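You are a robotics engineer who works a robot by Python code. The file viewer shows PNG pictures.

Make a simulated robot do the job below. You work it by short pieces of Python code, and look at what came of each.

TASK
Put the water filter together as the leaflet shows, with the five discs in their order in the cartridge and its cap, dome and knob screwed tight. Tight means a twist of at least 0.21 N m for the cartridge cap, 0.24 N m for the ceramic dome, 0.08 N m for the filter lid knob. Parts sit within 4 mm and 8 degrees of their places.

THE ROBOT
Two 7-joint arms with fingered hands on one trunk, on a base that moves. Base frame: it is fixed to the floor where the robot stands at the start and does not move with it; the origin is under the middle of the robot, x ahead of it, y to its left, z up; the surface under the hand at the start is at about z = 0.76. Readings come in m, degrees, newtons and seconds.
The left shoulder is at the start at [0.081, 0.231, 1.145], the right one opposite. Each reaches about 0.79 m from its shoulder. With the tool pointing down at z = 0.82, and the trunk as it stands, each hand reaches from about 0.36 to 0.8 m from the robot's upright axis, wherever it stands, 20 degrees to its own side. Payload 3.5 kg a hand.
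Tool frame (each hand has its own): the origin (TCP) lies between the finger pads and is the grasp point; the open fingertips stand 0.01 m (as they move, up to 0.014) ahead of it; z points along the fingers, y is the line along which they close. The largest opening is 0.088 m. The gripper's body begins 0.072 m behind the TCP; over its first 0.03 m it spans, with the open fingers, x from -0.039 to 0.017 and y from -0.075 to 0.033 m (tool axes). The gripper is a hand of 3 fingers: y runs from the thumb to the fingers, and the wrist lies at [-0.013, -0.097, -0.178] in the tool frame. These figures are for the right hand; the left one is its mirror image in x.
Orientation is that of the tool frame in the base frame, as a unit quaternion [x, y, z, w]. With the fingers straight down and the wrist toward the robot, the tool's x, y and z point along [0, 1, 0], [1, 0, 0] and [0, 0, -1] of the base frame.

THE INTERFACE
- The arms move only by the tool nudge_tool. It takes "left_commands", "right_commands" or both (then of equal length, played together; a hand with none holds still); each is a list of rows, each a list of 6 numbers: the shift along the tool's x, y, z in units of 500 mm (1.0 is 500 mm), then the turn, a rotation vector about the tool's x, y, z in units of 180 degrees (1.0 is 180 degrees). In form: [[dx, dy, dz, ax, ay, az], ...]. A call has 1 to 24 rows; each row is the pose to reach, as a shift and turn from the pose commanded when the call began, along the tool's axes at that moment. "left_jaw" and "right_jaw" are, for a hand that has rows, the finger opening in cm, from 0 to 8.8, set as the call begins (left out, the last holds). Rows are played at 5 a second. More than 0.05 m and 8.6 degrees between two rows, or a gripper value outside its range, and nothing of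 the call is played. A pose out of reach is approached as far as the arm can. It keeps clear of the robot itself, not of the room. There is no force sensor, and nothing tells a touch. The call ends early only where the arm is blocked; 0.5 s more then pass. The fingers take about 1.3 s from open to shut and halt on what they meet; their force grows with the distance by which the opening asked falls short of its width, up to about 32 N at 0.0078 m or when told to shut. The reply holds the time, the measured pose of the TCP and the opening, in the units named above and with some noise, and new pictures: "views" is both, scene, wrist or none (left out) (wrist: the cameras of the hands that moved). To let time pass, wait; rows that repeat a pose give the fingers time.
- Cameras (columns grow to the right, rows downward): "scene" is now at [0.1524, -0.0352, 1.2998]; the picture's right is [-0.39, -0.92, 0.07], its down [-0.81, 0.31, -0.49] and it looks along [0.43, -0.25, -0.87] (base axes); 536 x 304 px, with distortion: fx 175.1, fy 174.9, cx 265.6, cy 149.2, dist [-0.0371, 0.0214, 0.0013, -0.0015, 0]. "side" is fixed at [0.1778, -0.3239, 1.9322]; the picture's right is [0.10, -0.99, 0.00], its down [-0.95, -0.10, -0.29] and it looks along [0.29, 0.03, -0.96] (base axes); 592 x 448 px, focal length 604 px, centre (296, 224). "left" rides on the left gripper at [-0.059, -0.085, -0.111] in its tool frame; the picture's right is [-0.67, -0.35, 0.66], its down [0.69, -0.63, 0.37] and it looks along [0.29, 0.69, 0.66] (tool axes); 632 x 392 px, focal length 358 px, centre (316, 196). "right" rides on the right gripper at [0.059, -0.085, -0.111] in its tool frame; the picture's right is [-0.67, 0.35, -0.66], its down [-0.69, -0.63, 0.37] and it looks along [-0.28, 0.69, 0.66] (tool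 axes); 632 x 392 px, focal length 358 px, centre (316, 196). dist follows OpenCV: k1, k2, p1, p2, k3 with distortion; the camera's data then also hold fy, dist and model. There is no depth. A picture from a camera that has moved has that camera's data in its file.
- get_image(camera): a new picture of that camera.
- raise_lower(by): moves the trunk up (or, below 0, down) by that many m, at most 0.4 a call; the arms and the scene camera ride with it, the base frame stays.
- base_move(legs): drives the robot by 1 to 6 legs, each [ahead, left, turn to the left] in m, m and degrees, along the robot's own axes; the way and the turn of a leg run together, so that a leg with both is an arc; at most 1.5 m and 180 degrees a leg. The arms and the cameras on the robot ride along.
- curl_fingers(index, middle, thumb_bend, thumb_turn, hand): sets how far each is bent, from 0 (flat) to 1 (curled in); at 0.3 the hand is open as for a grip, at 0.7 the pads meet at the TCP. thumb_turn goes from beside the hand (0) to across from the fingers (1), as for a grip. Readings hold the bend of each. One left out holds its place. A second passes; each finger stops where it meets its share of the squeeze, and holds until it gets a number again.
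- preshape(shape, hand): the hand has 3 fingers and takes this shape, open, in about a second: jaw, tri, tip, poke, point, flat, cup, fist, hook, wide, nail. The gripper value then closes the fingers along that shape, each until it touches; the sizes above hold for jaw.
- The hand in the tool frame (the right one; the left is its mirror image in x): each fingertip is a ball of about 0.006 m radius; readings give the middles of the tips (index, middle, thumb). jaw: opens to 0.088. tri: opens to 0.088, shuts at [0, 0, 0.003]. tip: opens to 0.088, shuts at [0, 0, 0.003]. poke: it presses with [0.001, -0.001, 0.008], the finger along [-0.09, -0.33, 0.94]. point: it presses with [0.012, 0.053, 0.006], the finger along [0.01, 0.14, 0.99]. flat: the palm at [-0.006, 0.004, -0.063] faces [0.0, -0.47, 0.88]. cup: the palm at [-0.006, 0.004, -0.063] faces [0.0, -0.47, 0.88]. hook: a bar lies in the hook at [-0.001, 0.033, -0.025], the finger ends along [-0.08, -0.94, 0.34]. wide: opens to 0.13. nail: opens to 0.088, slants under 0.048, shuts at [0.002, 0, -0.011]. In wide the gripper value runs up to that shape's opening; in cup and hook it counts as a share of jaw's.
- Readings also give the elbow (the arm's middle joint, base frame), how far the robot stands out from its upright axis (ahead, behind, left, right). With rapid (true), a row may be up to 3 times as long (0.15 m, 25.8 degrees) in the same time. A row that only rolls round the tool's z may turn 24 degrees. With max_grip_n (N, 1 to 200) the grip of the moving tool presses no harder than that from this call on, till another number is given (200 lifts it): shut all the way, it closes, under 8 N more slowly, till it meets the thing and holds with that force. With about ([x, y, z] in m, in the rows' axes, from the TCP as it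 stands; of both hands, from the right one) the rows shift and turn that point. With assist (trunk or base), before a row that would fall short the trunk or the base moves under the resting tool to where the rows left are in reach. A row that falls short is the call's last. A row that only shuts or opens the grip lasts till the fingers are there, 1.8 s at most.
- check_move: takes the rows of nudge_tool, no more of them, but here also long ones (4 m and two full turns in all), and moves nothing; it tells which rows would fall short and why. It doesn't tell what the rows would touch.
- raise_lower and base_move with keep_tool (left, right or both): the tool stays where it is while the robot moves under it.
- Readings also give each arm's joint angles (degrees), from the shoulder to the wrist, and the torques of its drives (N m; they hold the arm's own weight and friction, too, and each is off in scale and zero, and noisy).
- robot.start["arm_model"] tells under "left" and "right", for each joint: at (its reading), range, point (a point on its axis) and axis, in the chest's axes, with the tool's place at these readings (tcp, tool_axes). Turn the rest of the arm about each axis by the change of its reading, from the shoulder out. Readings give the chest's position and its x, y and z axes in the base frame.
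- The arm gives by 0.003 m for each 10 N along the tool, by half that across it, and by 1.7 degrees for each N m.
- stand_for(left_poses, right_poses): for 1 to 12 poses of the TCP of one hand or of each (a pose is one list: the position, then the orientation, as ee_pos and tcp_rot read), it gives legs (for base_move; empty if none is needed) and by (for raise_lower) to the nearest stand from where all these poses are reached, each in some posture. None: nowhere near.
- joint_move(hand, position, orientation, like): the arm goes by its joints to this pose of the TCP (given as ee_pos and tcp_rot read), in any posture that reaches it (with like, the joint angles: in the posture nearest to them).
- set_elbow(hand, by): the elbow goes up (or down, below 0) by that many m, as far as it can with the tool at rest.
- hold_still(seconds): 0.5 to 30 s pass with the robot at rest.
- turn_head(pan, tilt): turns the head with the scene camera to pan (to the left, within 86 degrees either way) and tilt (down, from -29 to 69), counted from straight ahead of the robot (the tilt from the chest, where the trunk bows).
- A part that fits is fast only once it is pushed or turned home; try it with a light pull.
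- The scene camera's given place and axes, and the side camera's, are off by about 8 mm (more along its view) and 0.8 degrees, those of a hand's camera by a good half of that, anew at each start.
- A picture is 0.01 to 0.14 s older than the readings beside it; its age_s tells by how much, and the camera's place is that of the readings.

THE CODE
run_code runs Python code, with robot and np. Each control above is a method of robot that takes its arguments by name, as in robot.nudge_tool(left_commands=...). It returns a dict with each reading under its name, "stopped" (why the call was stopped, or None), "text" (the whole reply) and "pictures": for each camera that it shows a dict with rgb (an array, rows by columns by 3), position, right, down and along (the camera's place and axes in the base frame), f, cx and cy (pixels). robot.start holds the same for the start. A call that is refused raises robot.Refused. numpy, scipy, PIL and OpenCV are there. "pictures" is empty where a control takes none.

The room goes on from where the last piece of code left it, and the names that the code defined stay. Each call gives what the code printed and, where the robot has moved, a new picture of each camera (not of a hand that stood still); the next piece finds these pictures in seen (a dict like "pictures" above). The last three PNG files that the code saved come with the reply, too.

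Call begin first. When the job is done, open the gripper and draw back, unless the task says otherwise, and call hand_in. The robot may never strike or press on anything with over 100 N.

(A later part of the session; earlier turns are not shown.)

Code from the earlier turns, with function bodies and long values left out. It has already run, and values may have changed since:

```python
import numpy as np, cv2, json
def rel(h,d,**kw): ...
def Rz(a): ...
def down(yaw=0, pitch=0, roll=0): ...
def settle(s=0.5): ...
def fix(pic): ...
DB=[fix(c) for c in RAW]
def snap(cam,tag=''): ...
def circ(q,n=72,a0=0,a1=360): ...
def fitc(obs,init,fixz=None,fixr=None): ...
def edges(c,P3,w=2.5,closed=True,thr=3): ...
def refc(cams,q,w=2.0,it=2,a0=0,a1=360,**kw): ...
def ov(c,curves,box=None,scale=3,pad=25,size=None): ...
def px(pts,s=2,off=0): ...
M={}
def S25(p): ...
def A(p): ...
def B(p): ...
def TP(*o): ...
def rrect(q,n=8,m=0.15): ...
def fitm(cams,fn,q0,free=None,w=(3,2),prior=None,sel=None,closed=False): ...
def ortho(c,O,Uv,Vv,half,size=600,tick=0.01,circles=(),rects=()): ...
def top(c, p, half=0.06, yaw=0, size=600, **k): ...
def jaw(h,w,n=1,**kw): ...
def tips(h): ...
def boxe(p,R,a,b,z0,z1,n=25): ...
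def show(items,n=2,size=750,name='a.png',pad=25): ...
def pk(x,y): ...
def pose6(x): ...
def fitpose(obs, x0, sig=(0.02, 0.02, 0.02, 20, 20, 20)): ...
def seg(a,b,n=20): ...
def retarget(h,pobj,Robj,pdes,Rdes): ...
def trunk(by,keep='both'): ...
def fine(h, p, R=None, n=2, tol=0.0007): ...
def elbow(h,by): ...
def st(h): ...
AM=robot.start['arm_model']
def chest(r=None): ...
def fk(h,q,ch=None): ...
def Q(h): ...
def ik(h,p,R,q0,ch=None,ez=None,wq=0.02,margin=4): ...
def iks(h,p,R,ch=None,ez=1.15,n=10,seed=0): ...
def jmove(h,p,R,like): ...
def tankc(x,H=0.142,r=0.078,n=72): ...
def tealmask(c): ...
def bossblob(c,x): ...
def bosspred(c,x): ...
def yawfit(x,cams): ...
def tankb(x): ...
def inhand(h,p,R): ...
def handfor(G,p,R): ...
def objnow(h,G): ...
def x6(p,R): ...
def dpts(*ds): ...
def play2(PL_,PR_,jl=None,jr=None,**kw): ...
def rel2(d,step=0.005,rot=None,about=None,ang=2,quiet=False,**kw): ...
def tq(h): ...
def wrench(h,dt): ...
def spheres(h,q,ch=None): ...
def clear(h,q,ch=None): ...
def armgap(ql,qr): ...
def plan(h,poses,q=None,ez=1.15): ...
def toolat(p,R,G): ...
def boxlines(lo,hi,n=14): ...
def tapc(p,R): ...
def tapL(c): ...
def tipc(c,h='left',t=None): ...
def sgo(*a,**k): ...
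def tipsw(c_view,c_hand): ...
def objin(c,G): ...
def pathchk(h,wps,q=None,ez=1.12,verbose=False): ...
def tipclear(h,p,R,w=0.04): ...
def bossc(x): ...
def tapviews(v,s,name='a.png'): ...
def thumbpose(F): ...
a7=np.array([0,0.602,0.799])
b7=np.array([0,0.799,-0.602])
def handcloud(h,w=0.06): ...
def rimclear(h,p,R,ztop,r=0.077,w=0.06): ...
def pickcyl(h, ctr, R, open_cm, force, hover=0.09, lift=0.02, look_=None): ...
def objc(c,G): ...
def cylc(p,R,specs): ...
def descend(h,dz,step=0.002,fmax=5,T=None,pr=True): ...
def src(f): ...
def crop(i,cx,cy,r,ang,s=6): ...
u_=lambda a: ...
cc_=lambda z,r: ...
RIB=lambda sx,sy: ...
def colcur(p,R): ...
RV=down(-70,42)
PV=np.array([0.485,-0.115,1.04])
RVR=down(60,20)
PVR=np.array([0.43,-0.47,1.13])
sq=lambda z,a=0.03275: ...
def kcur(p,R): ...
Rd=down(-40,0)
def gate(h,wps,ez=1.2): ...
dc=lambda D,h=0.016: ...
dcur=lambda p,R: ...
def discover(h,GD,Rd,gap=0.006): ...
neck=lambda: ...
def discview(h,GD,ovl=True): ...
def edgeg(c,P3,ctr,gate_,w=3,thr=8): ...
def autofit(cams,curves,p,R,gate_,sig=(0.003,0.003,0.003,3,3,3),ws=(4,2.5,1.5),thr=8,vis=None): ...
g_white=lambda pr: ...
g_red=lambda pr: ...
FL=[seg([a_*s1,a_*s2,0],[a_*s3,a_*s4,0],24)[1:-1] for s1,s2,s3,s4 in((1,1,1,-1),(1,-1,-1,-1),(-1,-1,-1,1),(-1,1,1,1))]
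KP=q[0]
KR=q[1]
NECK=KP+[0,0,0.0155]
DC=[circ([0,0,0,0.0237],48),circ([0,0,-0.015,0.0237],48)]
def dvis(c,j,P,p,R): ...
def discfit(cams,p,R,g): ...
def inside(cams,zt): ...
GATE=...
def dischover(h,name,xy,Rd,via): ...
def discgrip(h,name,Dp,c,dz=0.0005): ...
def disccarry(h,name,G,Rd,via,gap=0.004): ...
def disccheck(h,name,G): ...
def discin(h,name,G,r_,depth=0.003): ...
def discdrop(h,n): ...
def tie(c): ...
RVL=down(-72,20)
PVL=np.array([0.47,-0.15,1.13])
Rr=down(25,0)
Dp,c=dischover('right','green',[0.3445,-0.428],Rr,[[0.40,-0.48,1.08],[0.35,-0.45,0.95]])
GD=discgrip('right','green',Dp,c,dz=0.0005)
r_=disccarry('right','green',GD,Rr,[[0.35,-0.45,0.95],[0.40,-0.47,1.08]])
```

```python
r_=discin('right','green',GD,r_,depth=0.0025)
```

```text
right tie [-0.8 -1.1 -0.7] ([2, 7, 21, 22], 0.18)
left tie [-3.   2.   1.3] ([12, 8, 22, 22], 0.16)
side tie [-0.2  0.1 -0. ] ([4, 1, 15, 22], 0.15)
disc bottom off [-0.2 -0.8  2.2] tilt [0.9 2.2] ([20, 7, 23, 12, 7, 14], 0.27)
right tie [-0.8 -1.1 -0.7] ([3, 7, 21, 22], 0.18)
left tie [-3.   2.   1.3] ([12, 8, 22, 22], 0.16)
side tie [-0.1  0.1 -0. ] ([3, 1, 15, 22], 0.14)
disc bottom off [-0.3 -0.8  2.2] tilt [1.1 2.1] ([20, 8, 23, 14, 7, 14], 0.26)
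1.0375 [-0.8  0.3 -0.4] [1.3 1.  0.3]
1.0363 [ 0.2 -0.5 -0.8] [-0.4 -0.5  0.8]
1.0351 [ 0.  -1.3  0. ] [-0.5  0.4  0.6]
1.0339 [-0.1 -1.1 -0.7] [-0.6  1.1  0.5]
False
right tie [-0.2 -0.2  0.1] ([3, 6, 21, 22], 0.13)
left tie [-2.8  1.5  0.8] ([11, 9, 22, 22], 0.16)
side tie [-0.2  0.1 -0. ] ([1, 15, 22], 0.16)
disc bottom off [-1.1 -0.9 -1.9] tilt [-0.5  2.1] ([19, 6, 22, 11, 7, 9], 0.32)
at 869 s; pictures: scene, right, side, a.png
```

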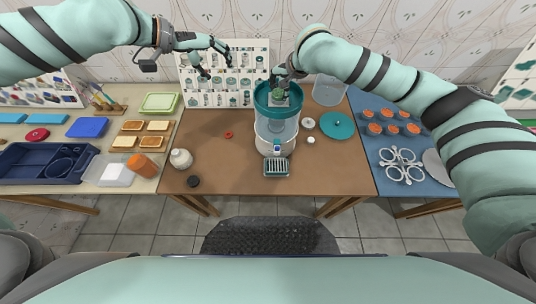

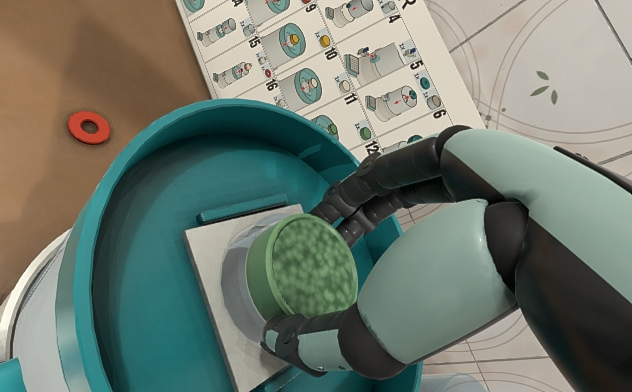

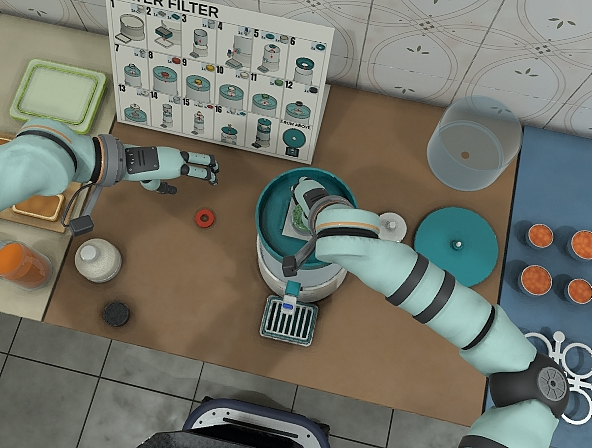

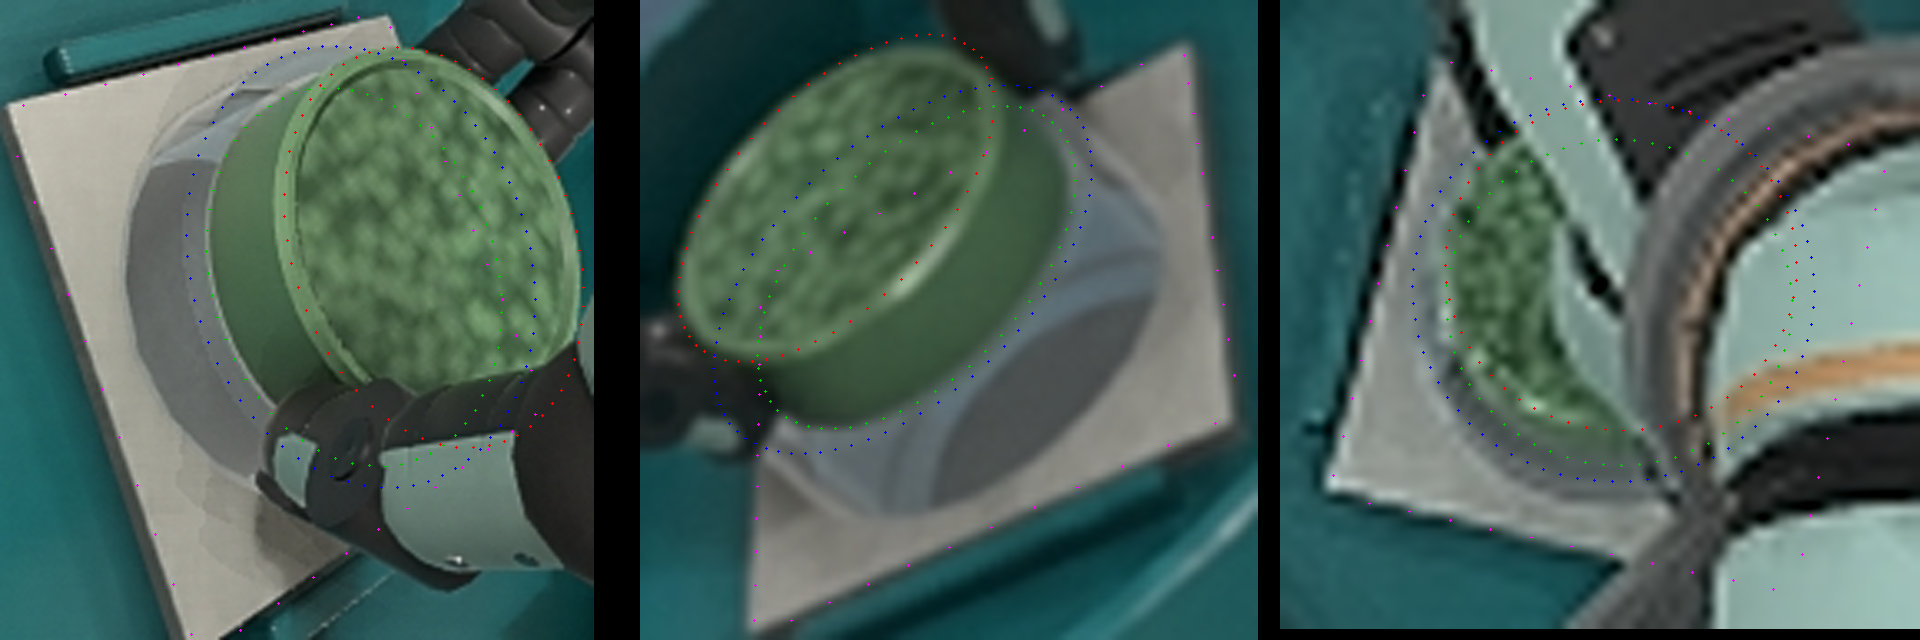

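```python
rel('right',[0.0008,0.0008,-0.0007],quiet=True);settle()
_=discdrop('right',4)
gate('right',[(PVR,RVR)]);sgo('right',PVR,RVR,jaw=5)
Dp,c=dischover('left','black',M['black'][:2],Rd,[[0.42,-0.05,1.05],[0.34,0.03,0.93]])
```

```text
right tie [-0.5 -0.8  0.3] ([22, 6, 20, 22], 0.16)
side tie [-0.3 -0.2  0. ] ([7, 2, 12, 22], 0.16)
right gate err 0.0 j4 99 106 end [ 55.  70. -35.  99. 132. -64. -18.]
right p [ 0.4298 -0.4709  1.1308] err [-0.2 -0.9  0.8] [-0.2  0.2 -0.1] w 0.0501 elb [ 0.12 -0.72  1.16]
left gate err 0.0 j4 110 132 end [  59.   74. -116.  113.  -20.  -28.  116.]
left p [ 0.419  -0.0503  1.0521] err [-1.  -0.3  2.1] [0.1 0.  0.1] w 0.0499 elb [0.19 0.26 1.29]
left p [0.3377 0.0286 0.9349] err [-2.3 -1.4  4.9] [ 0.2  0.2 -0.2] w 0.0499 elb [0.12 0.29 1.27]
left p [0.3185 0.0339 0.8695] err [-1.2  0.2  4.7] [ 0.1  0.2 -0.2] w 0.0641 elb [0.13 0.3  1.23]
left p [0.3187 0.0344 0.8061] err [-1.   0.7  1.3] [ 0.2  0.2 -0.2] w 0.0641 elb [0.14 0.29 1.18]
fine left [0.3196 0.0335 0.8059] [-0.1 -0.2  1.1]
black [0.3208 0.0313 0.7727] ([24, 15], 0.17)
at 887 s; pictures: scene, right, left, side, c.png, a.png
```

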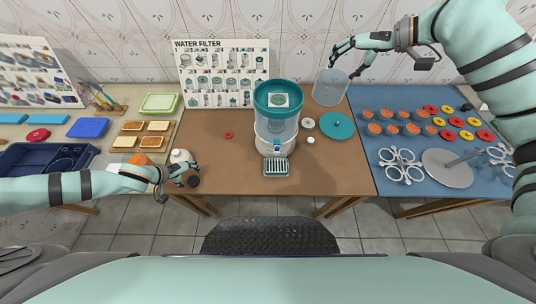

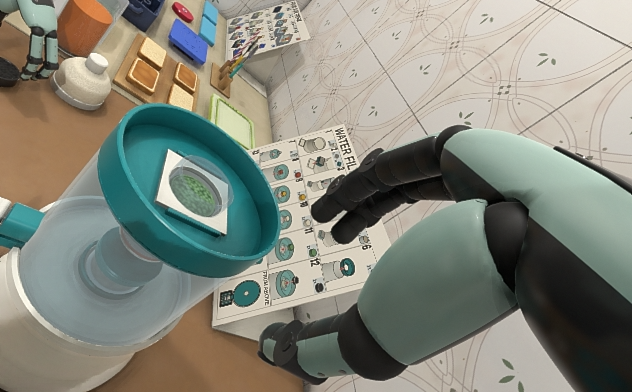

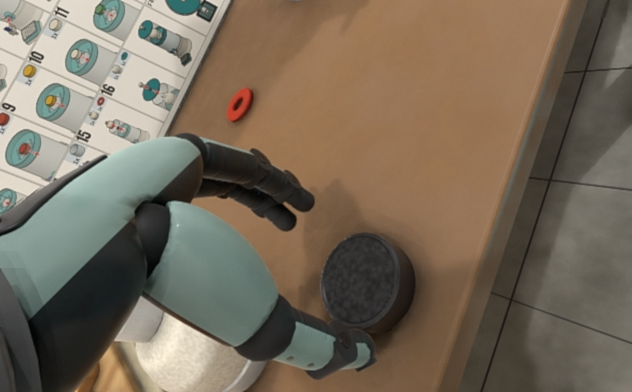

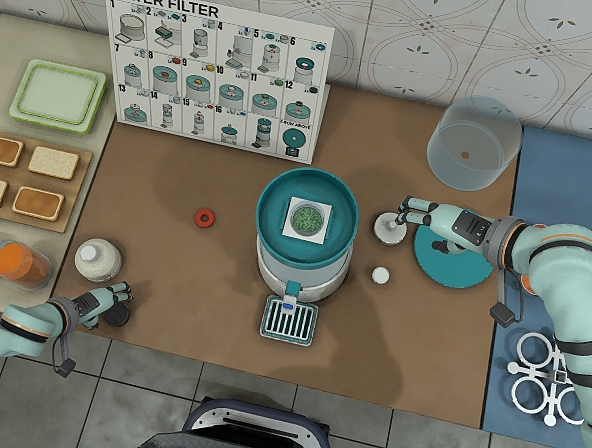

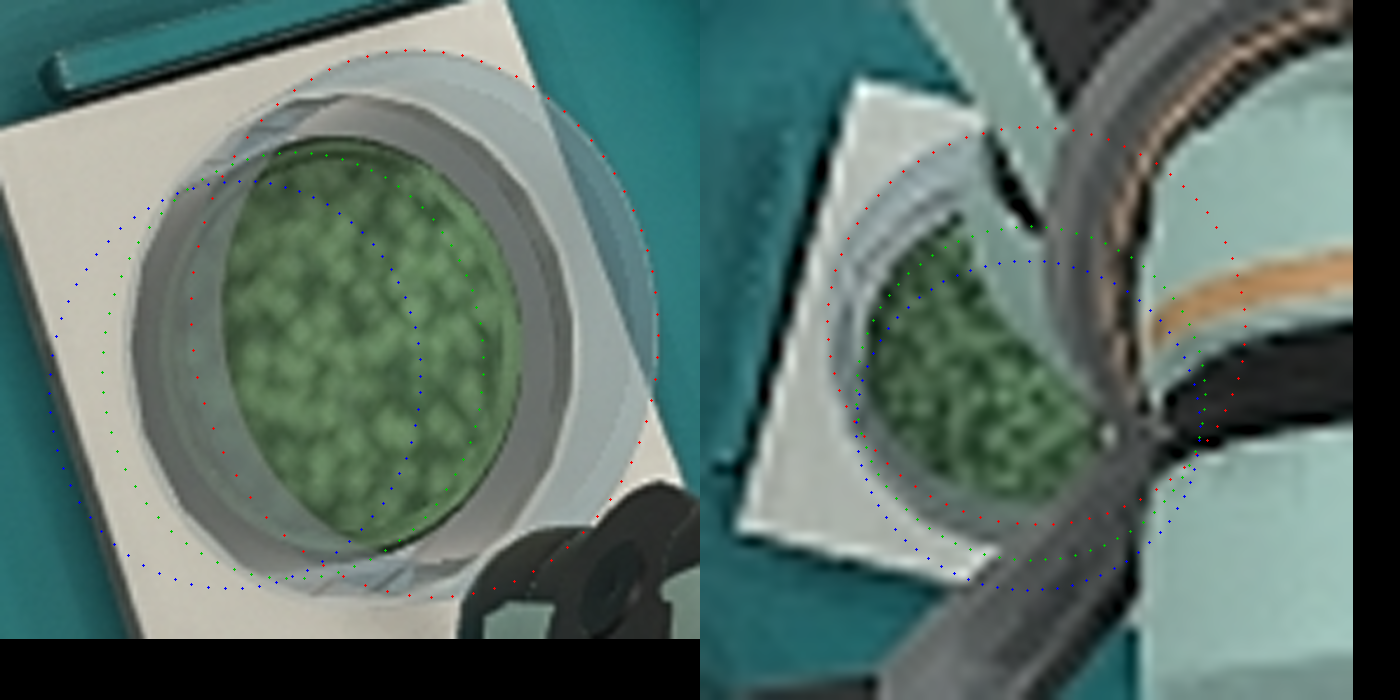

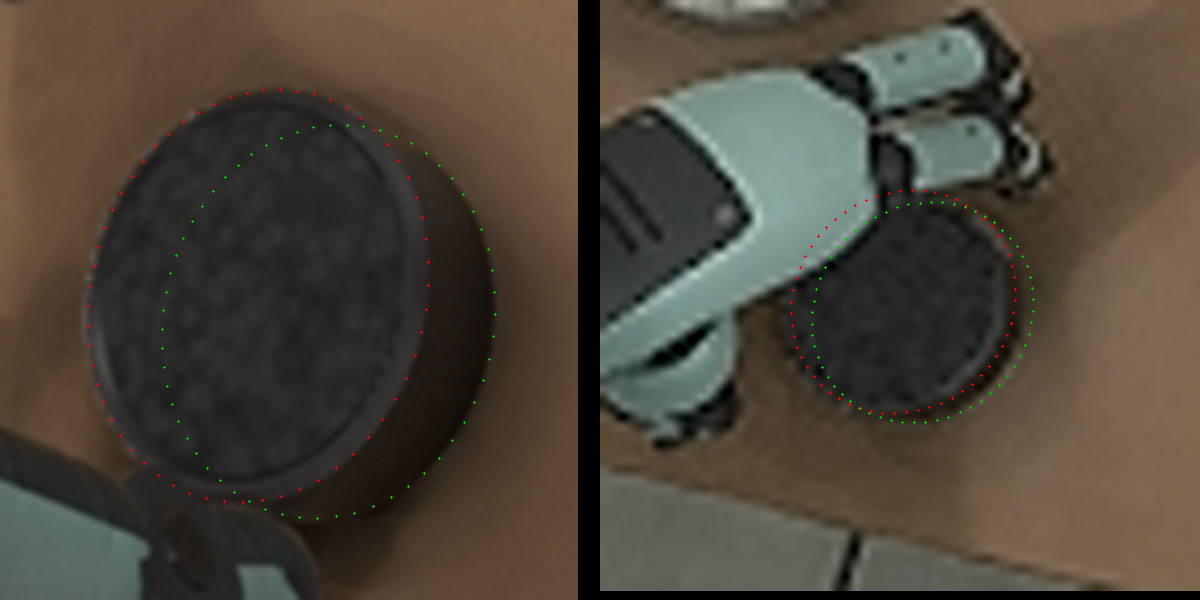

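```python
cg=_[0]
q=autofit([tie(cg),tie(snap('right'))],DC[:1],np.r_[NECK[:2],1.002],Rz(0),lambda pr:pr[:,1]-pr[:,2],sig=(.001,.001,.005,4,4,.01),vis=dvis,ws=(5,3,2),thr=4);print('green top',x6(*q[:2]),q[3:])
GD=discgrip('left','black',np.array([0.3199,0.0320,0.7742]),c,dz=0.0)
GATE['black']=lambda pr:-pr[:,1]
r_=disccarry('left','black',GD,Rd,[[0.33,0.02,0.93],[0.42,-0.10,1.08]])
```

```text
right tie [-0.5 -0.8  0.3] ([22, 6, 20, 22], 0.16)
right tie [-1.7 -1.7  1.8] ([22, 22, 22, 22], 0.12)
green top [ 0.4684 -0.3133  1.0006  3.6723 -4.1321 -0.1325] ([23, 20], 0.14)
left p [0.3191 0.0328 0.7754] err [-1.8  1.1  4. ] [ 0.3  0.2 -0.2] w 0.04 elb [0.14 0.28 1.15]
in hand [0.0002 0.0004 0.0015] [ 0.8024 -0.0378] ([14, 15], 0.12) [[-0.0081, 0.0254, 0.0032], [0.0071, 0.0248, 0.0039], [-0.0004, -0.029, 0.0028]]
left p [0.3292 0.0226 0.9345] err [-0.8  2.6  4.5] [ 0.3  0.2 -0.2] w 0.0402 elb [0.13 0.3  1.27]
left p [ 0.4174 -0.1003  1.0828] err [-2.6 -0.3  2.8] [ 0.3  0.2 -0.2] w 0.0396 elb [0.23 0.23 1.3 ]
left p [ 0.4664 -0.3133  1.082 ] err [-1.5 -0.8  2.4] [ 0.3  0.2 -0.2] w 0.0397 elb [0.33 0.04 1.28]
left p [ 0.4664 -0.3116  1.0469] err [-1.5  0.9  2.3] [ 0.3  0.2 -0.2] w 0.0397 elb [0.33 0.04 1.26]
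fine left [ 0.4672 -0.312   1.0446] [-0.6  0.4 -0. ]
left tie [-1.4 -1.1 -0.1] ([2, 22, 22, 10], 0.16)
right tie [-0.8 -1.8  1.2] ([15, 22, 22, 6], 0.18)
side tie [-0.6 -0.5 -0.2] ([4, 22, 21, 13], 0.21)
disc bottom off [-2.   2.1  6.3] tilt [-3.4  1.8] ([6, 7, 18, 17, 5, 8], 0.34)
at 904 s; pictures: scene, left, side, b.png, a.png
```

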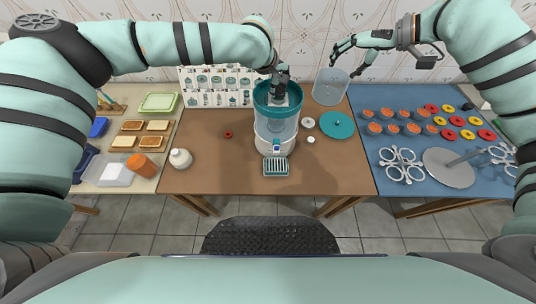

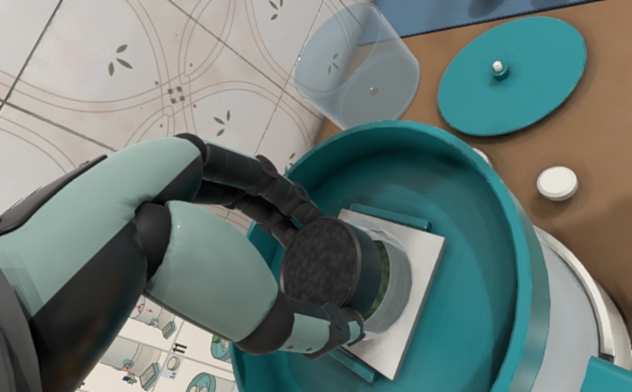

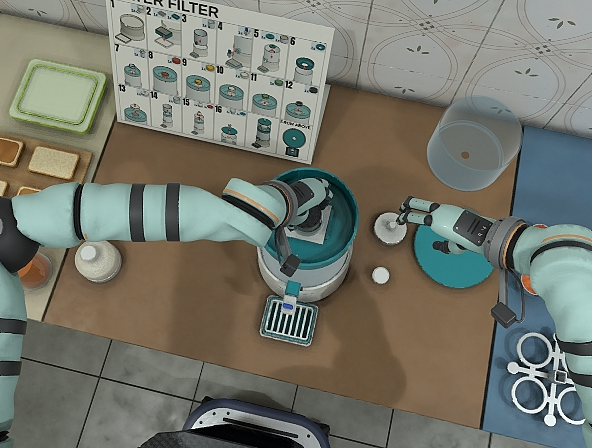

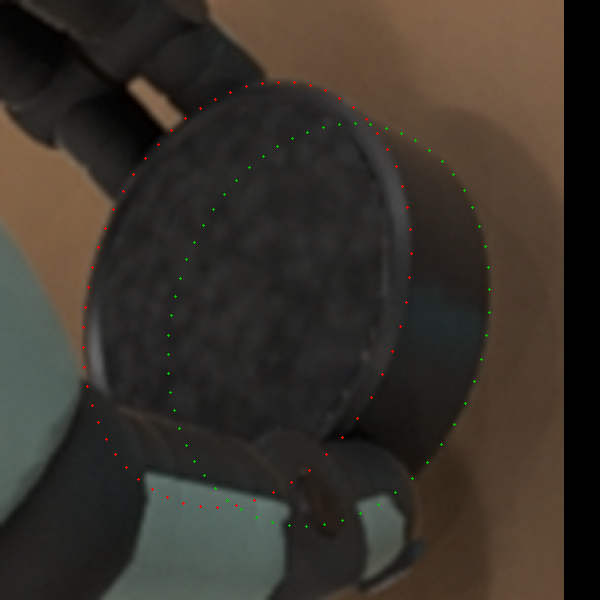

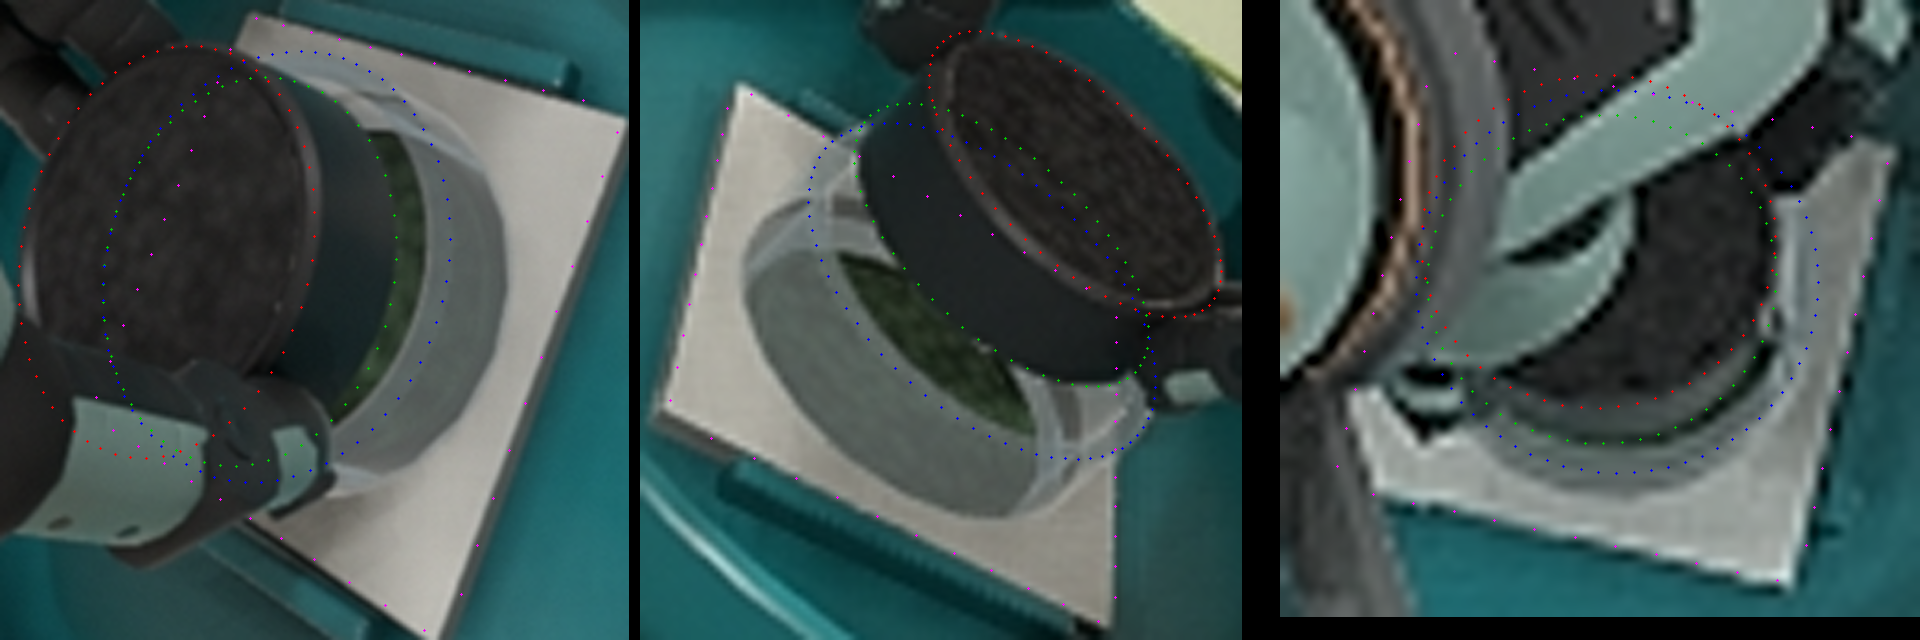

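```python
r_=discin('left','black',GD,r_,depth=0.0025)
```

```text
left tie [-1.8 -1.9  1. ] ([3, 22, 22, 11], 0.13)
right tie [-0.9 -2.   1.4] ([12, 22, 22, 8], 0.18)
side tie [-0.5 -0.4 -0. ] ([4, 22, 20, 6], 0.19)
disc bottom off [-0.4  0.1  0.3] tilt [ 1.  -2.1] ([1, 13, 20, 16, 9, 14], 0.3)
1.0378 [-2.2 -0.9  1.5] [-0.8  0.5  0.8]
1.0371 [-2.2 -1.   2.2] [-0.4  0.   0.9]
1.0365 [-3.8 -0.   2.3] [-0.7  1.2  1. ]
1.0358 [-3.7 -0.1  2.9] [ 0.5 -0.5  0.3]
False
left tie [-2.2 -1.3  0.1] ([3, 22, 22, 10], 0.15)
right tie [-0.8 -2.   1.4] ([13, 22, 22, 8], 0.19)
side tie [-0.5 -0.4 -0.1] ([3, 22, 20, 7], 0.15)
disc bottom off [-0.  -0.5 -1. ] tilt [-2.  -0.1] ([3, 13, 20, 18, 7, 15], 0.28)
at 907 s; pictures: scene, left, side, a.png
```

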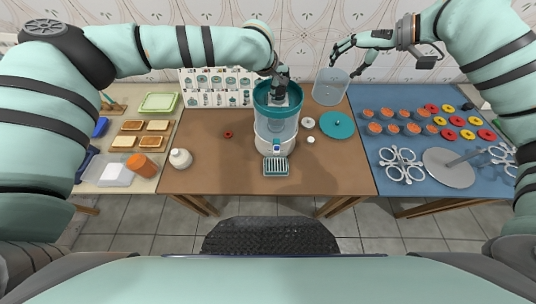

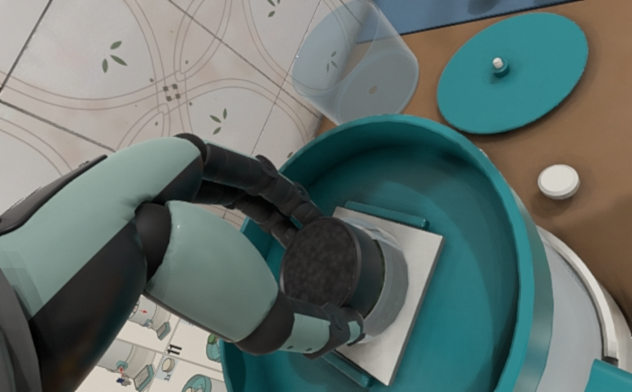

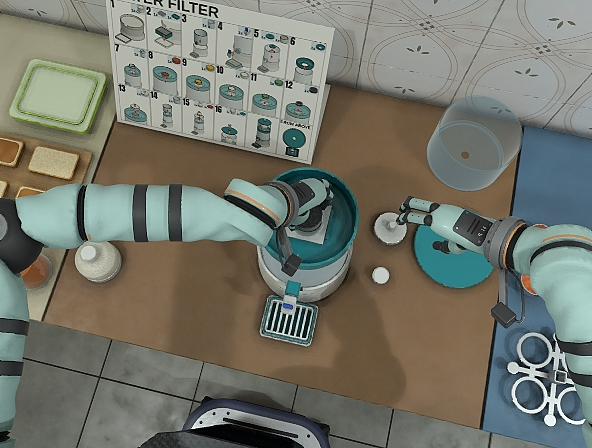

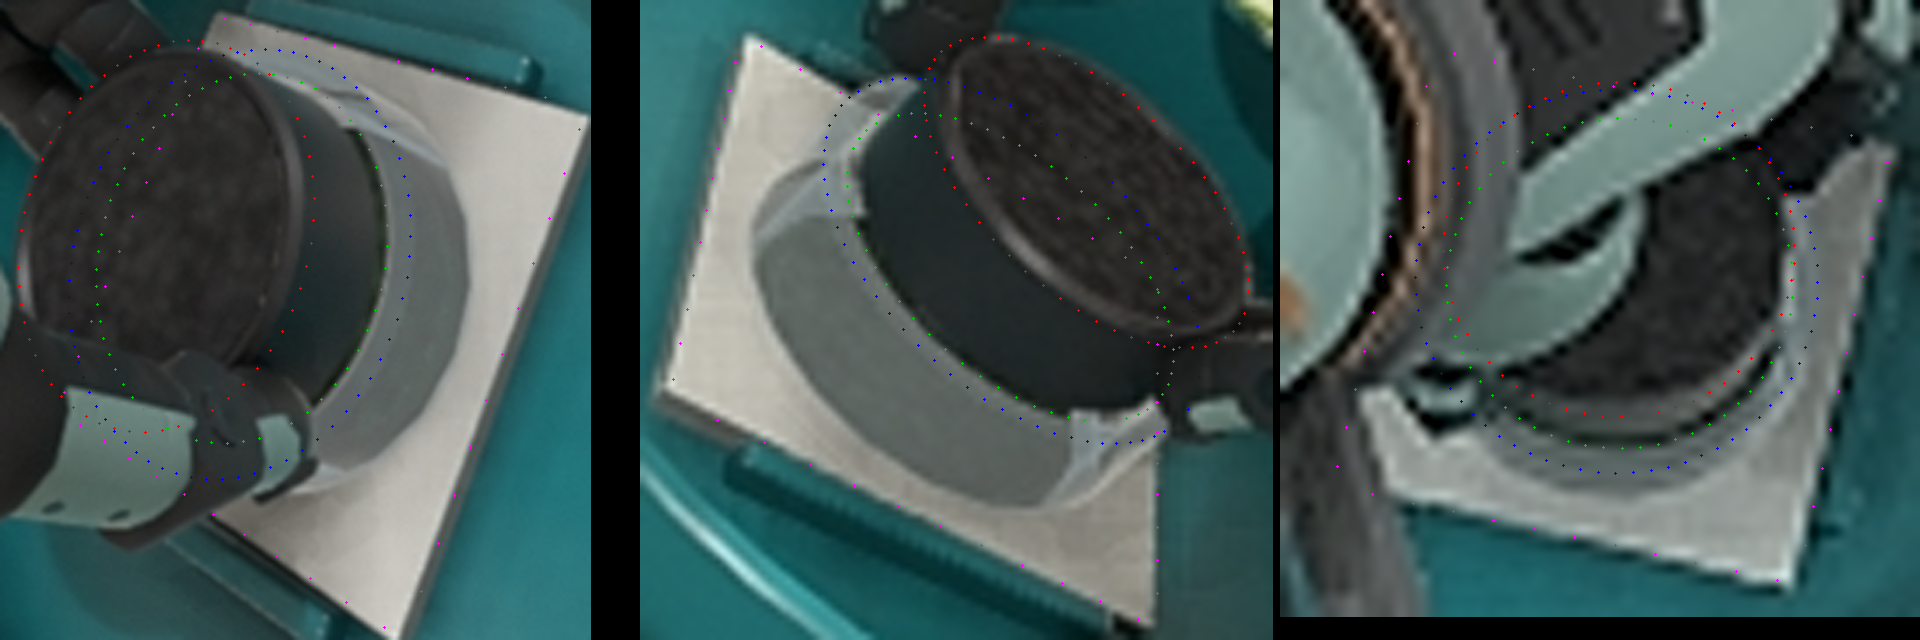

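```python
rel('left',[-0.0003,-0.0007,0],quiet=True);settle();T0=tq('left');print(descend('left',0.0036,0.0012,3.5,T0));settle()
c=snap('left');o=snap('right');cs=snap('side')
show([(c,[],[265,200,415,350]),(o,[],[160,135,260,235]),(cs,[],[275,185,340,250])],n=3,size=640)
```

```text
1.0346 [-2.   0.8  2.7] [ 0.7 -0.3  1.6]
1.0334 [-2.4 -0.3  2.4] [-1.2  1.2  1.6]
1.0322 [-3.2 -0.5  2.2] [ 1.5 -0.2  0.8]
False
at 910 s; pictures: scene, left, side, a.png
```

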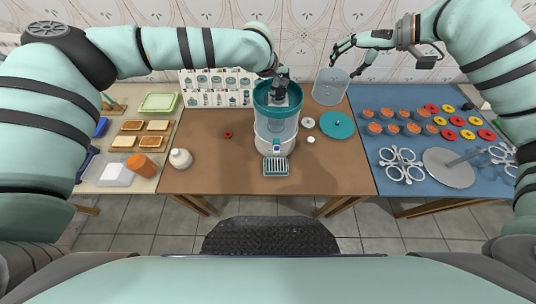

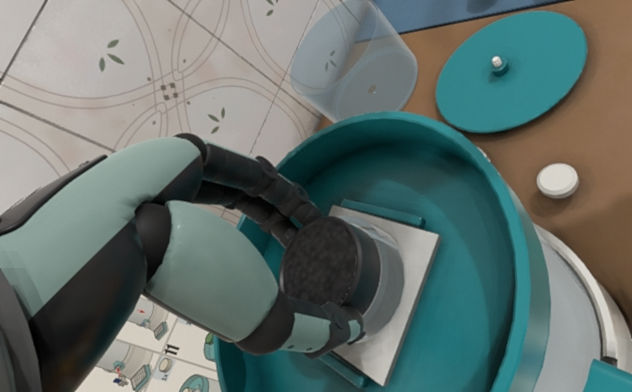

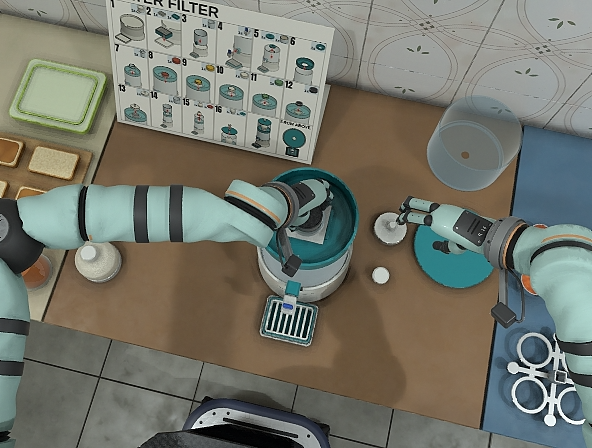

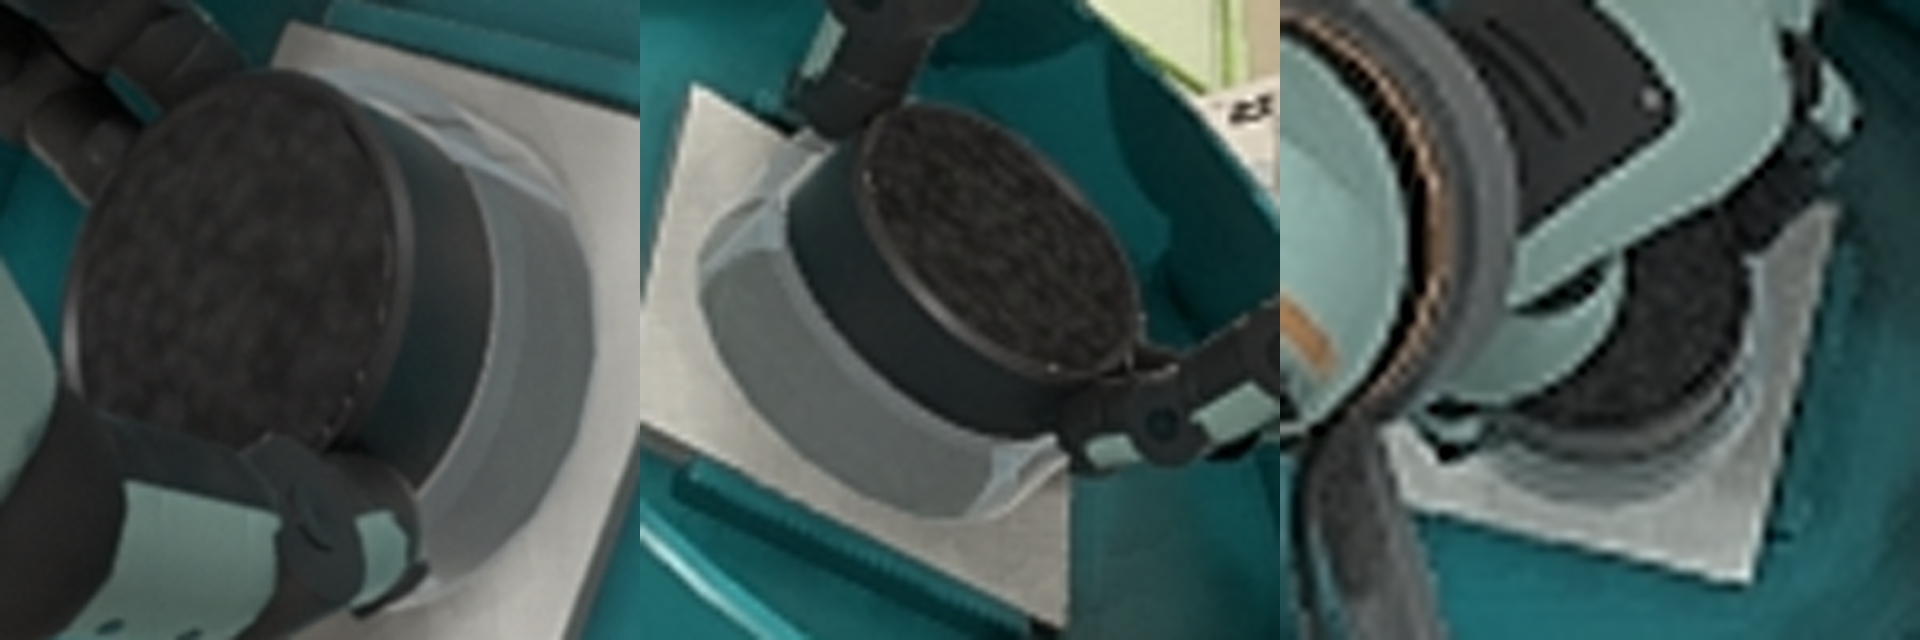

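```python
cb=discdrop('left',5.7)
gate('left',[([0.48,-0.15,1.10],down(-60,20)),(PV+[0,0,-0.05],RV)],ez=1.15)
sgo('left',[0.48,-0.15,1.10],down(-60,20),jaw=4);sgo('left',PV+[0,0,-0.05],RV);settle();cl=snap('left');cr=snap('right');print(cl['position'])
cur=[circ([*NECK[:2],z,0.0237],36) for z in 0.9336+0.017*np.arange(6)]
show([(cl,cur,None,'no'),(cl,cur),(tie(cr),cur[-1:]+neck()[:1])],n=2,size=800,pad=15)
```

```text
left tie [-1.1 -1.7  0.5] ([20, 22, 22, 11], 0.15)
side tie [-0.4 -0.2  0.1] ([11, 22, 18, 11], 0.19)
left gate err 0.0 j4 93 108 end [ 38.  61. -46.  93. 160. -34. -80.]
left p [ 0.4788 -0.149   1.102 ] err [-1.2  1.   2. ] [ 0.1 -0.1 -0.1] w 0.0396 elb [0.25 0.22 1.25]
left p [ 0.4843 -0.1154  0.9922] err [-0.7 -0.4  2.2] [ 0.3 -0.  -0.2] w 0.0396 elb [0.18 0.22 1.08]
[ 0.373  -0.0041  1.0177]
right tie [-1.6 -1.2  0.7] ([22, 22, 22, 14], 0.17)
at 920 s; pictures: scene, left, side, c.png, a.png
```

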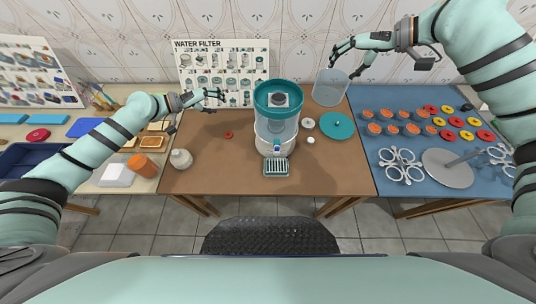

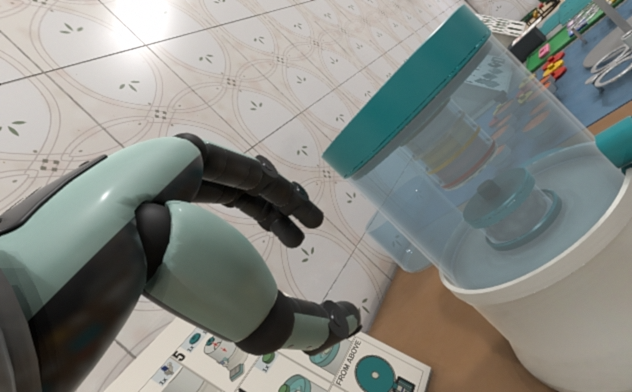

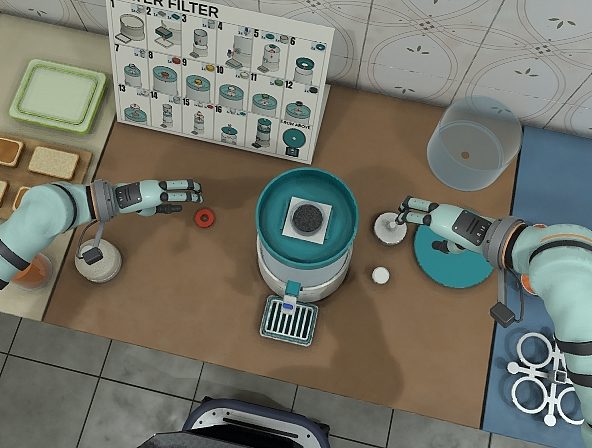

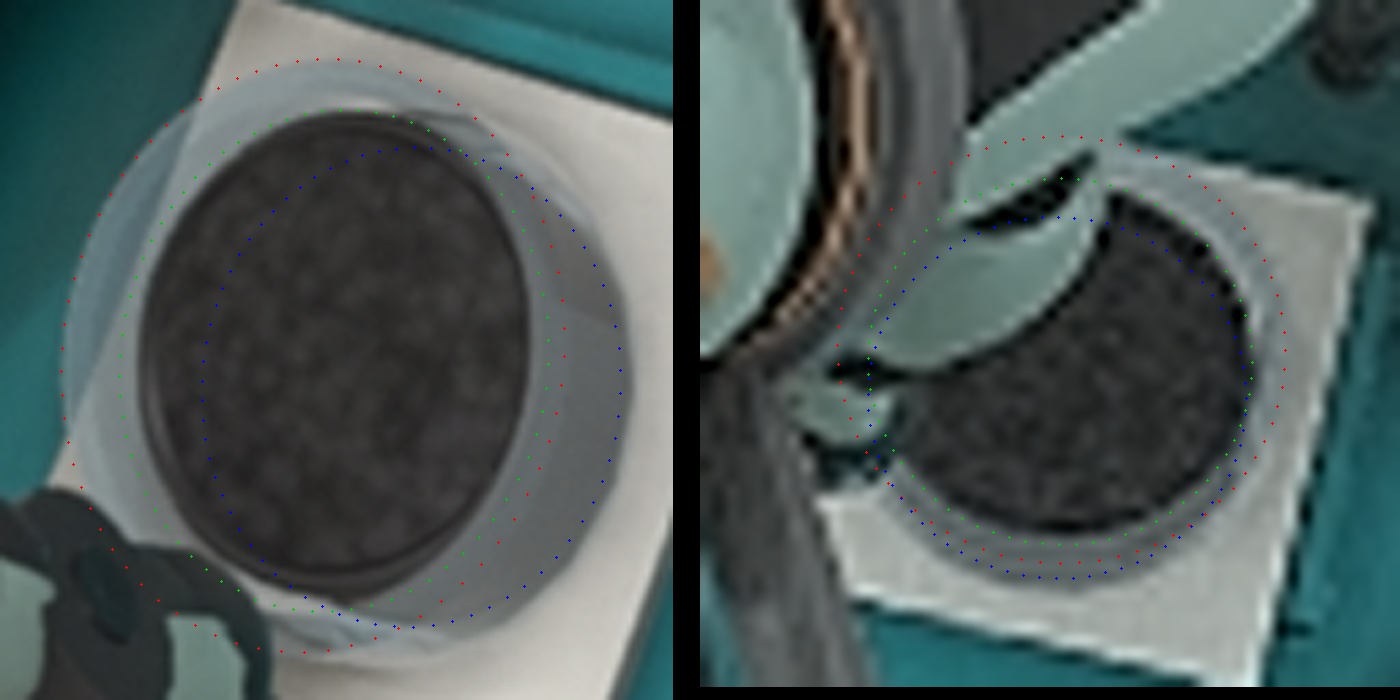

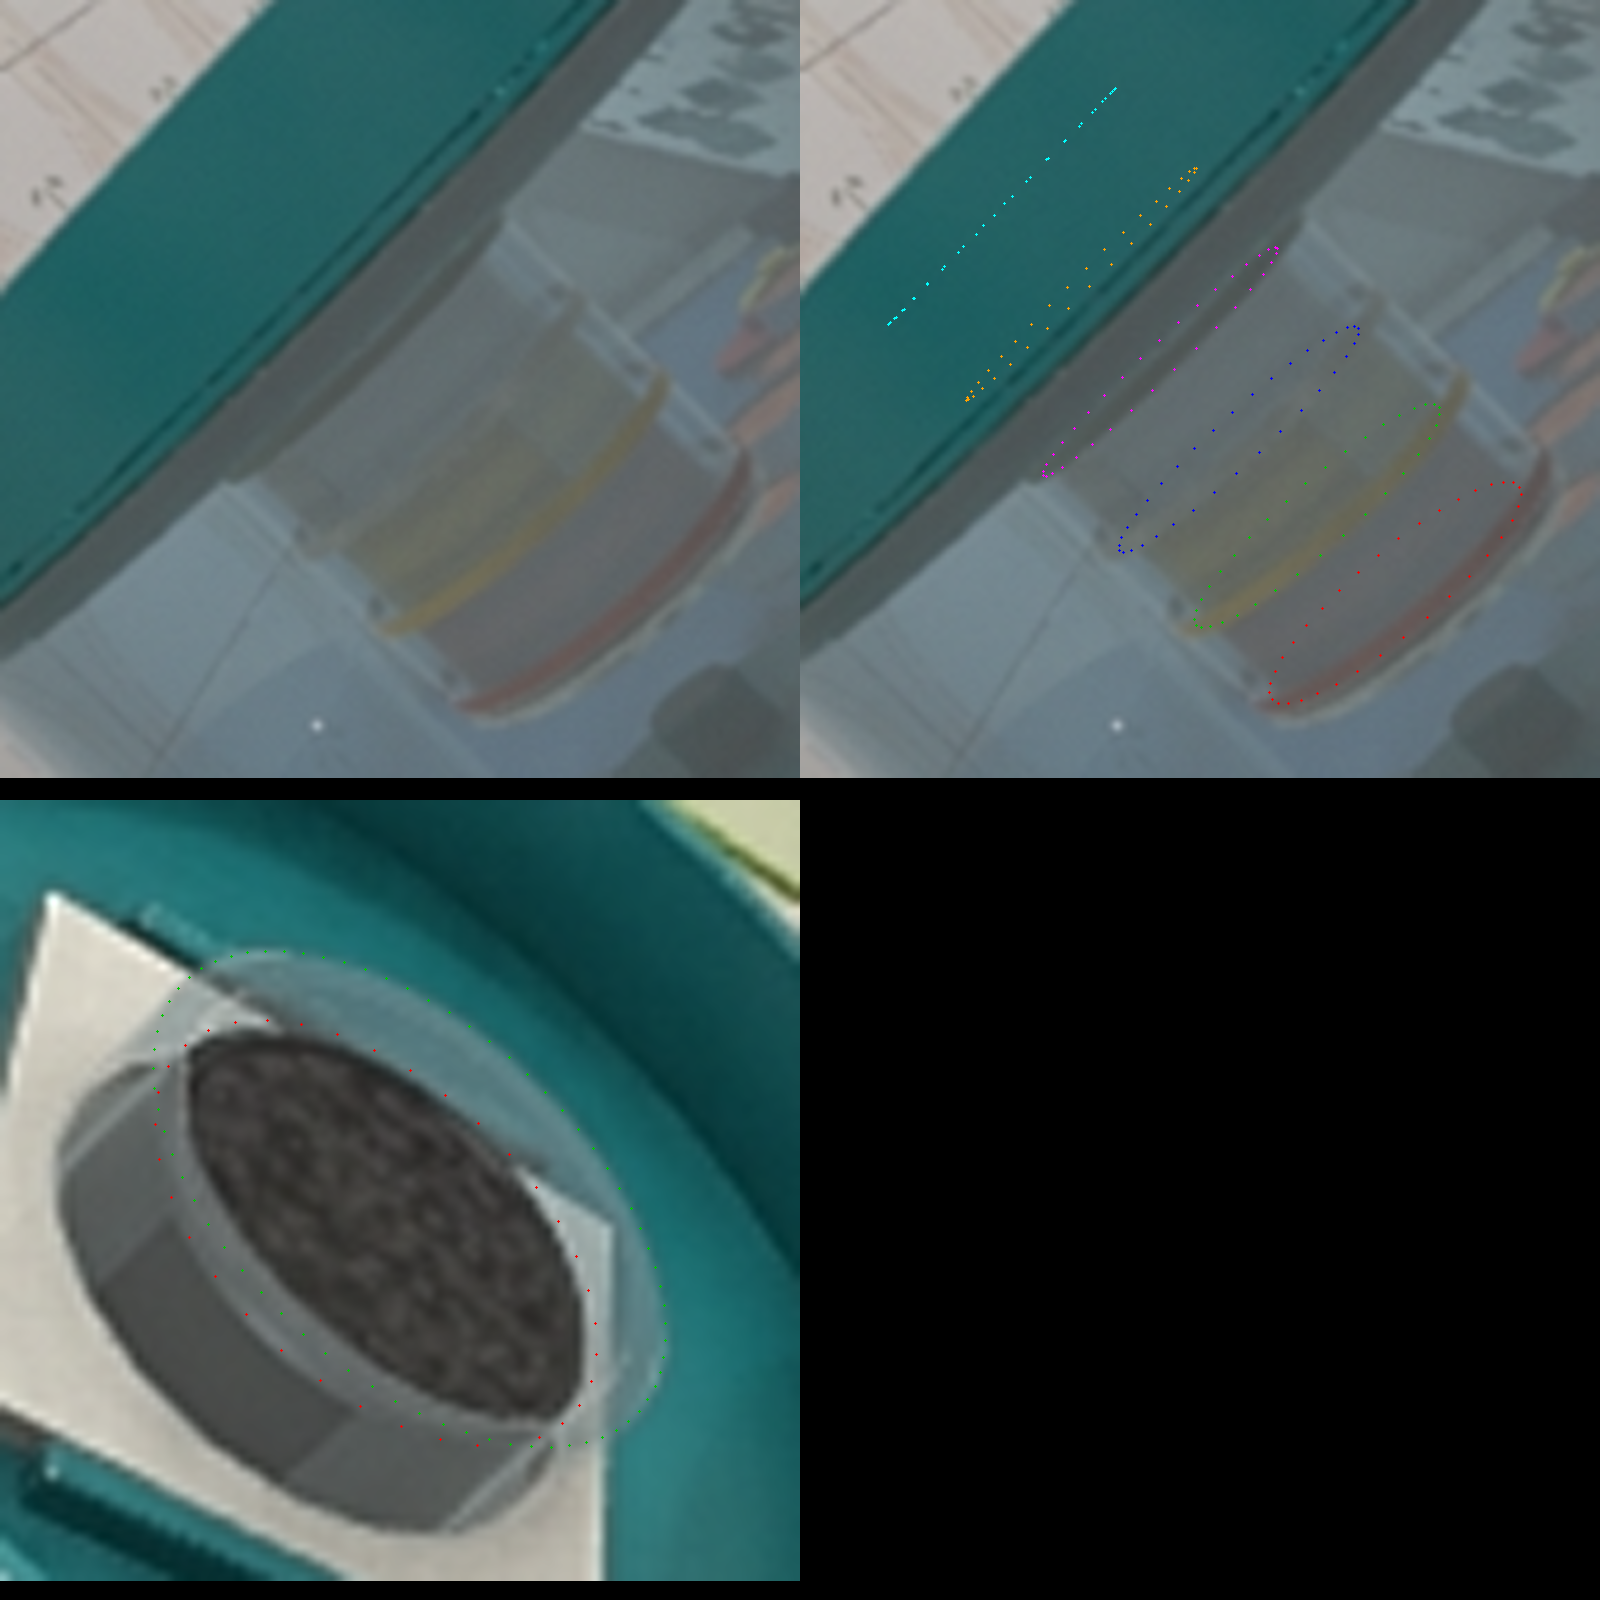

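```python
print('a7',a7,'b7',b7,AM['right']['point'][6] if 'point' in AM['right'] else None)
gate('left',[(PVL,RVL)]);sgo('left',PVL,RVL)
CP=M['cap_top'];Rr=down(20,0);ctr=np.array([CP[0],CP[1],0.7675])
gate('right',[([0.50,-0.50,0.98],Rr),(ctr+[0,0,0.1],Rr),(ctr,Rr)])
sgo('right',[0.50,-0.50,0.98],Rr,jaw=8.2)
sgo('right',ctr+[0,0,0.11],Rr);settle();ca=snap('right')
sgo('right',ctr+[0,0,0.043],Rr,step=0.02);c=fine('right',ctr+[0,0,0.043]);cs=snap('side')
capc=lambda p,R:cylc(p,R,[(0,0.0323),(-0.012,0.0323),(0.024,0.0065),(0,0.0065)])
cur=capc(CP[:3],Rz(0));show([(ca,cur),(c,cur),(cs,cur),(DB[215],cur)],n=2,size=800,pad=12)
```

```text
a7 [0.    0.602 0.799] b7 [ 0.     0.799 -0.602] [0.2397, -0.4576, 0.0595]
left gate err 0.0 j4 99 104 end [ 64.  66. -47. 104. 121. -54.  -8.]
left p [ 0.4685 -0.1522  1.1311] err [-1.5 -2.2  1.1] [0.4 0.1 0.2] w 0.0396 elb [0.25 0.22 1.25]
right gate err 0.1 j4 41 100 end [  72.   29. -113.   41.  135.  -13.  -17.]
right p [ 0.4988 -0.5015  0.9799] err [-1.2 -1.5 -0.1] [-0.2 -0.1  0.1] w 0.0807 elb [ 0.15 -0.68  1.14]
right p [ 0.543  -0.4809  0.8776] err [-0.8 -2.   0.1] [-0.2 -0.1  0.1] w 0.0808 elb [ 0.18 -0.62  1.09]
right p [ 0.5458 -0.4809  0.8114] err [ 2.  -2.   0.9] [-0.3 -0.2  0.3] w 0.0808 elb [ 0.18 -0.59  1.07]
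fine right [ 0.5448 -0.4784  0.8108] [1.  0.5 0.3]
at 932 s; pictures: scene, right, left, side, a.png
```

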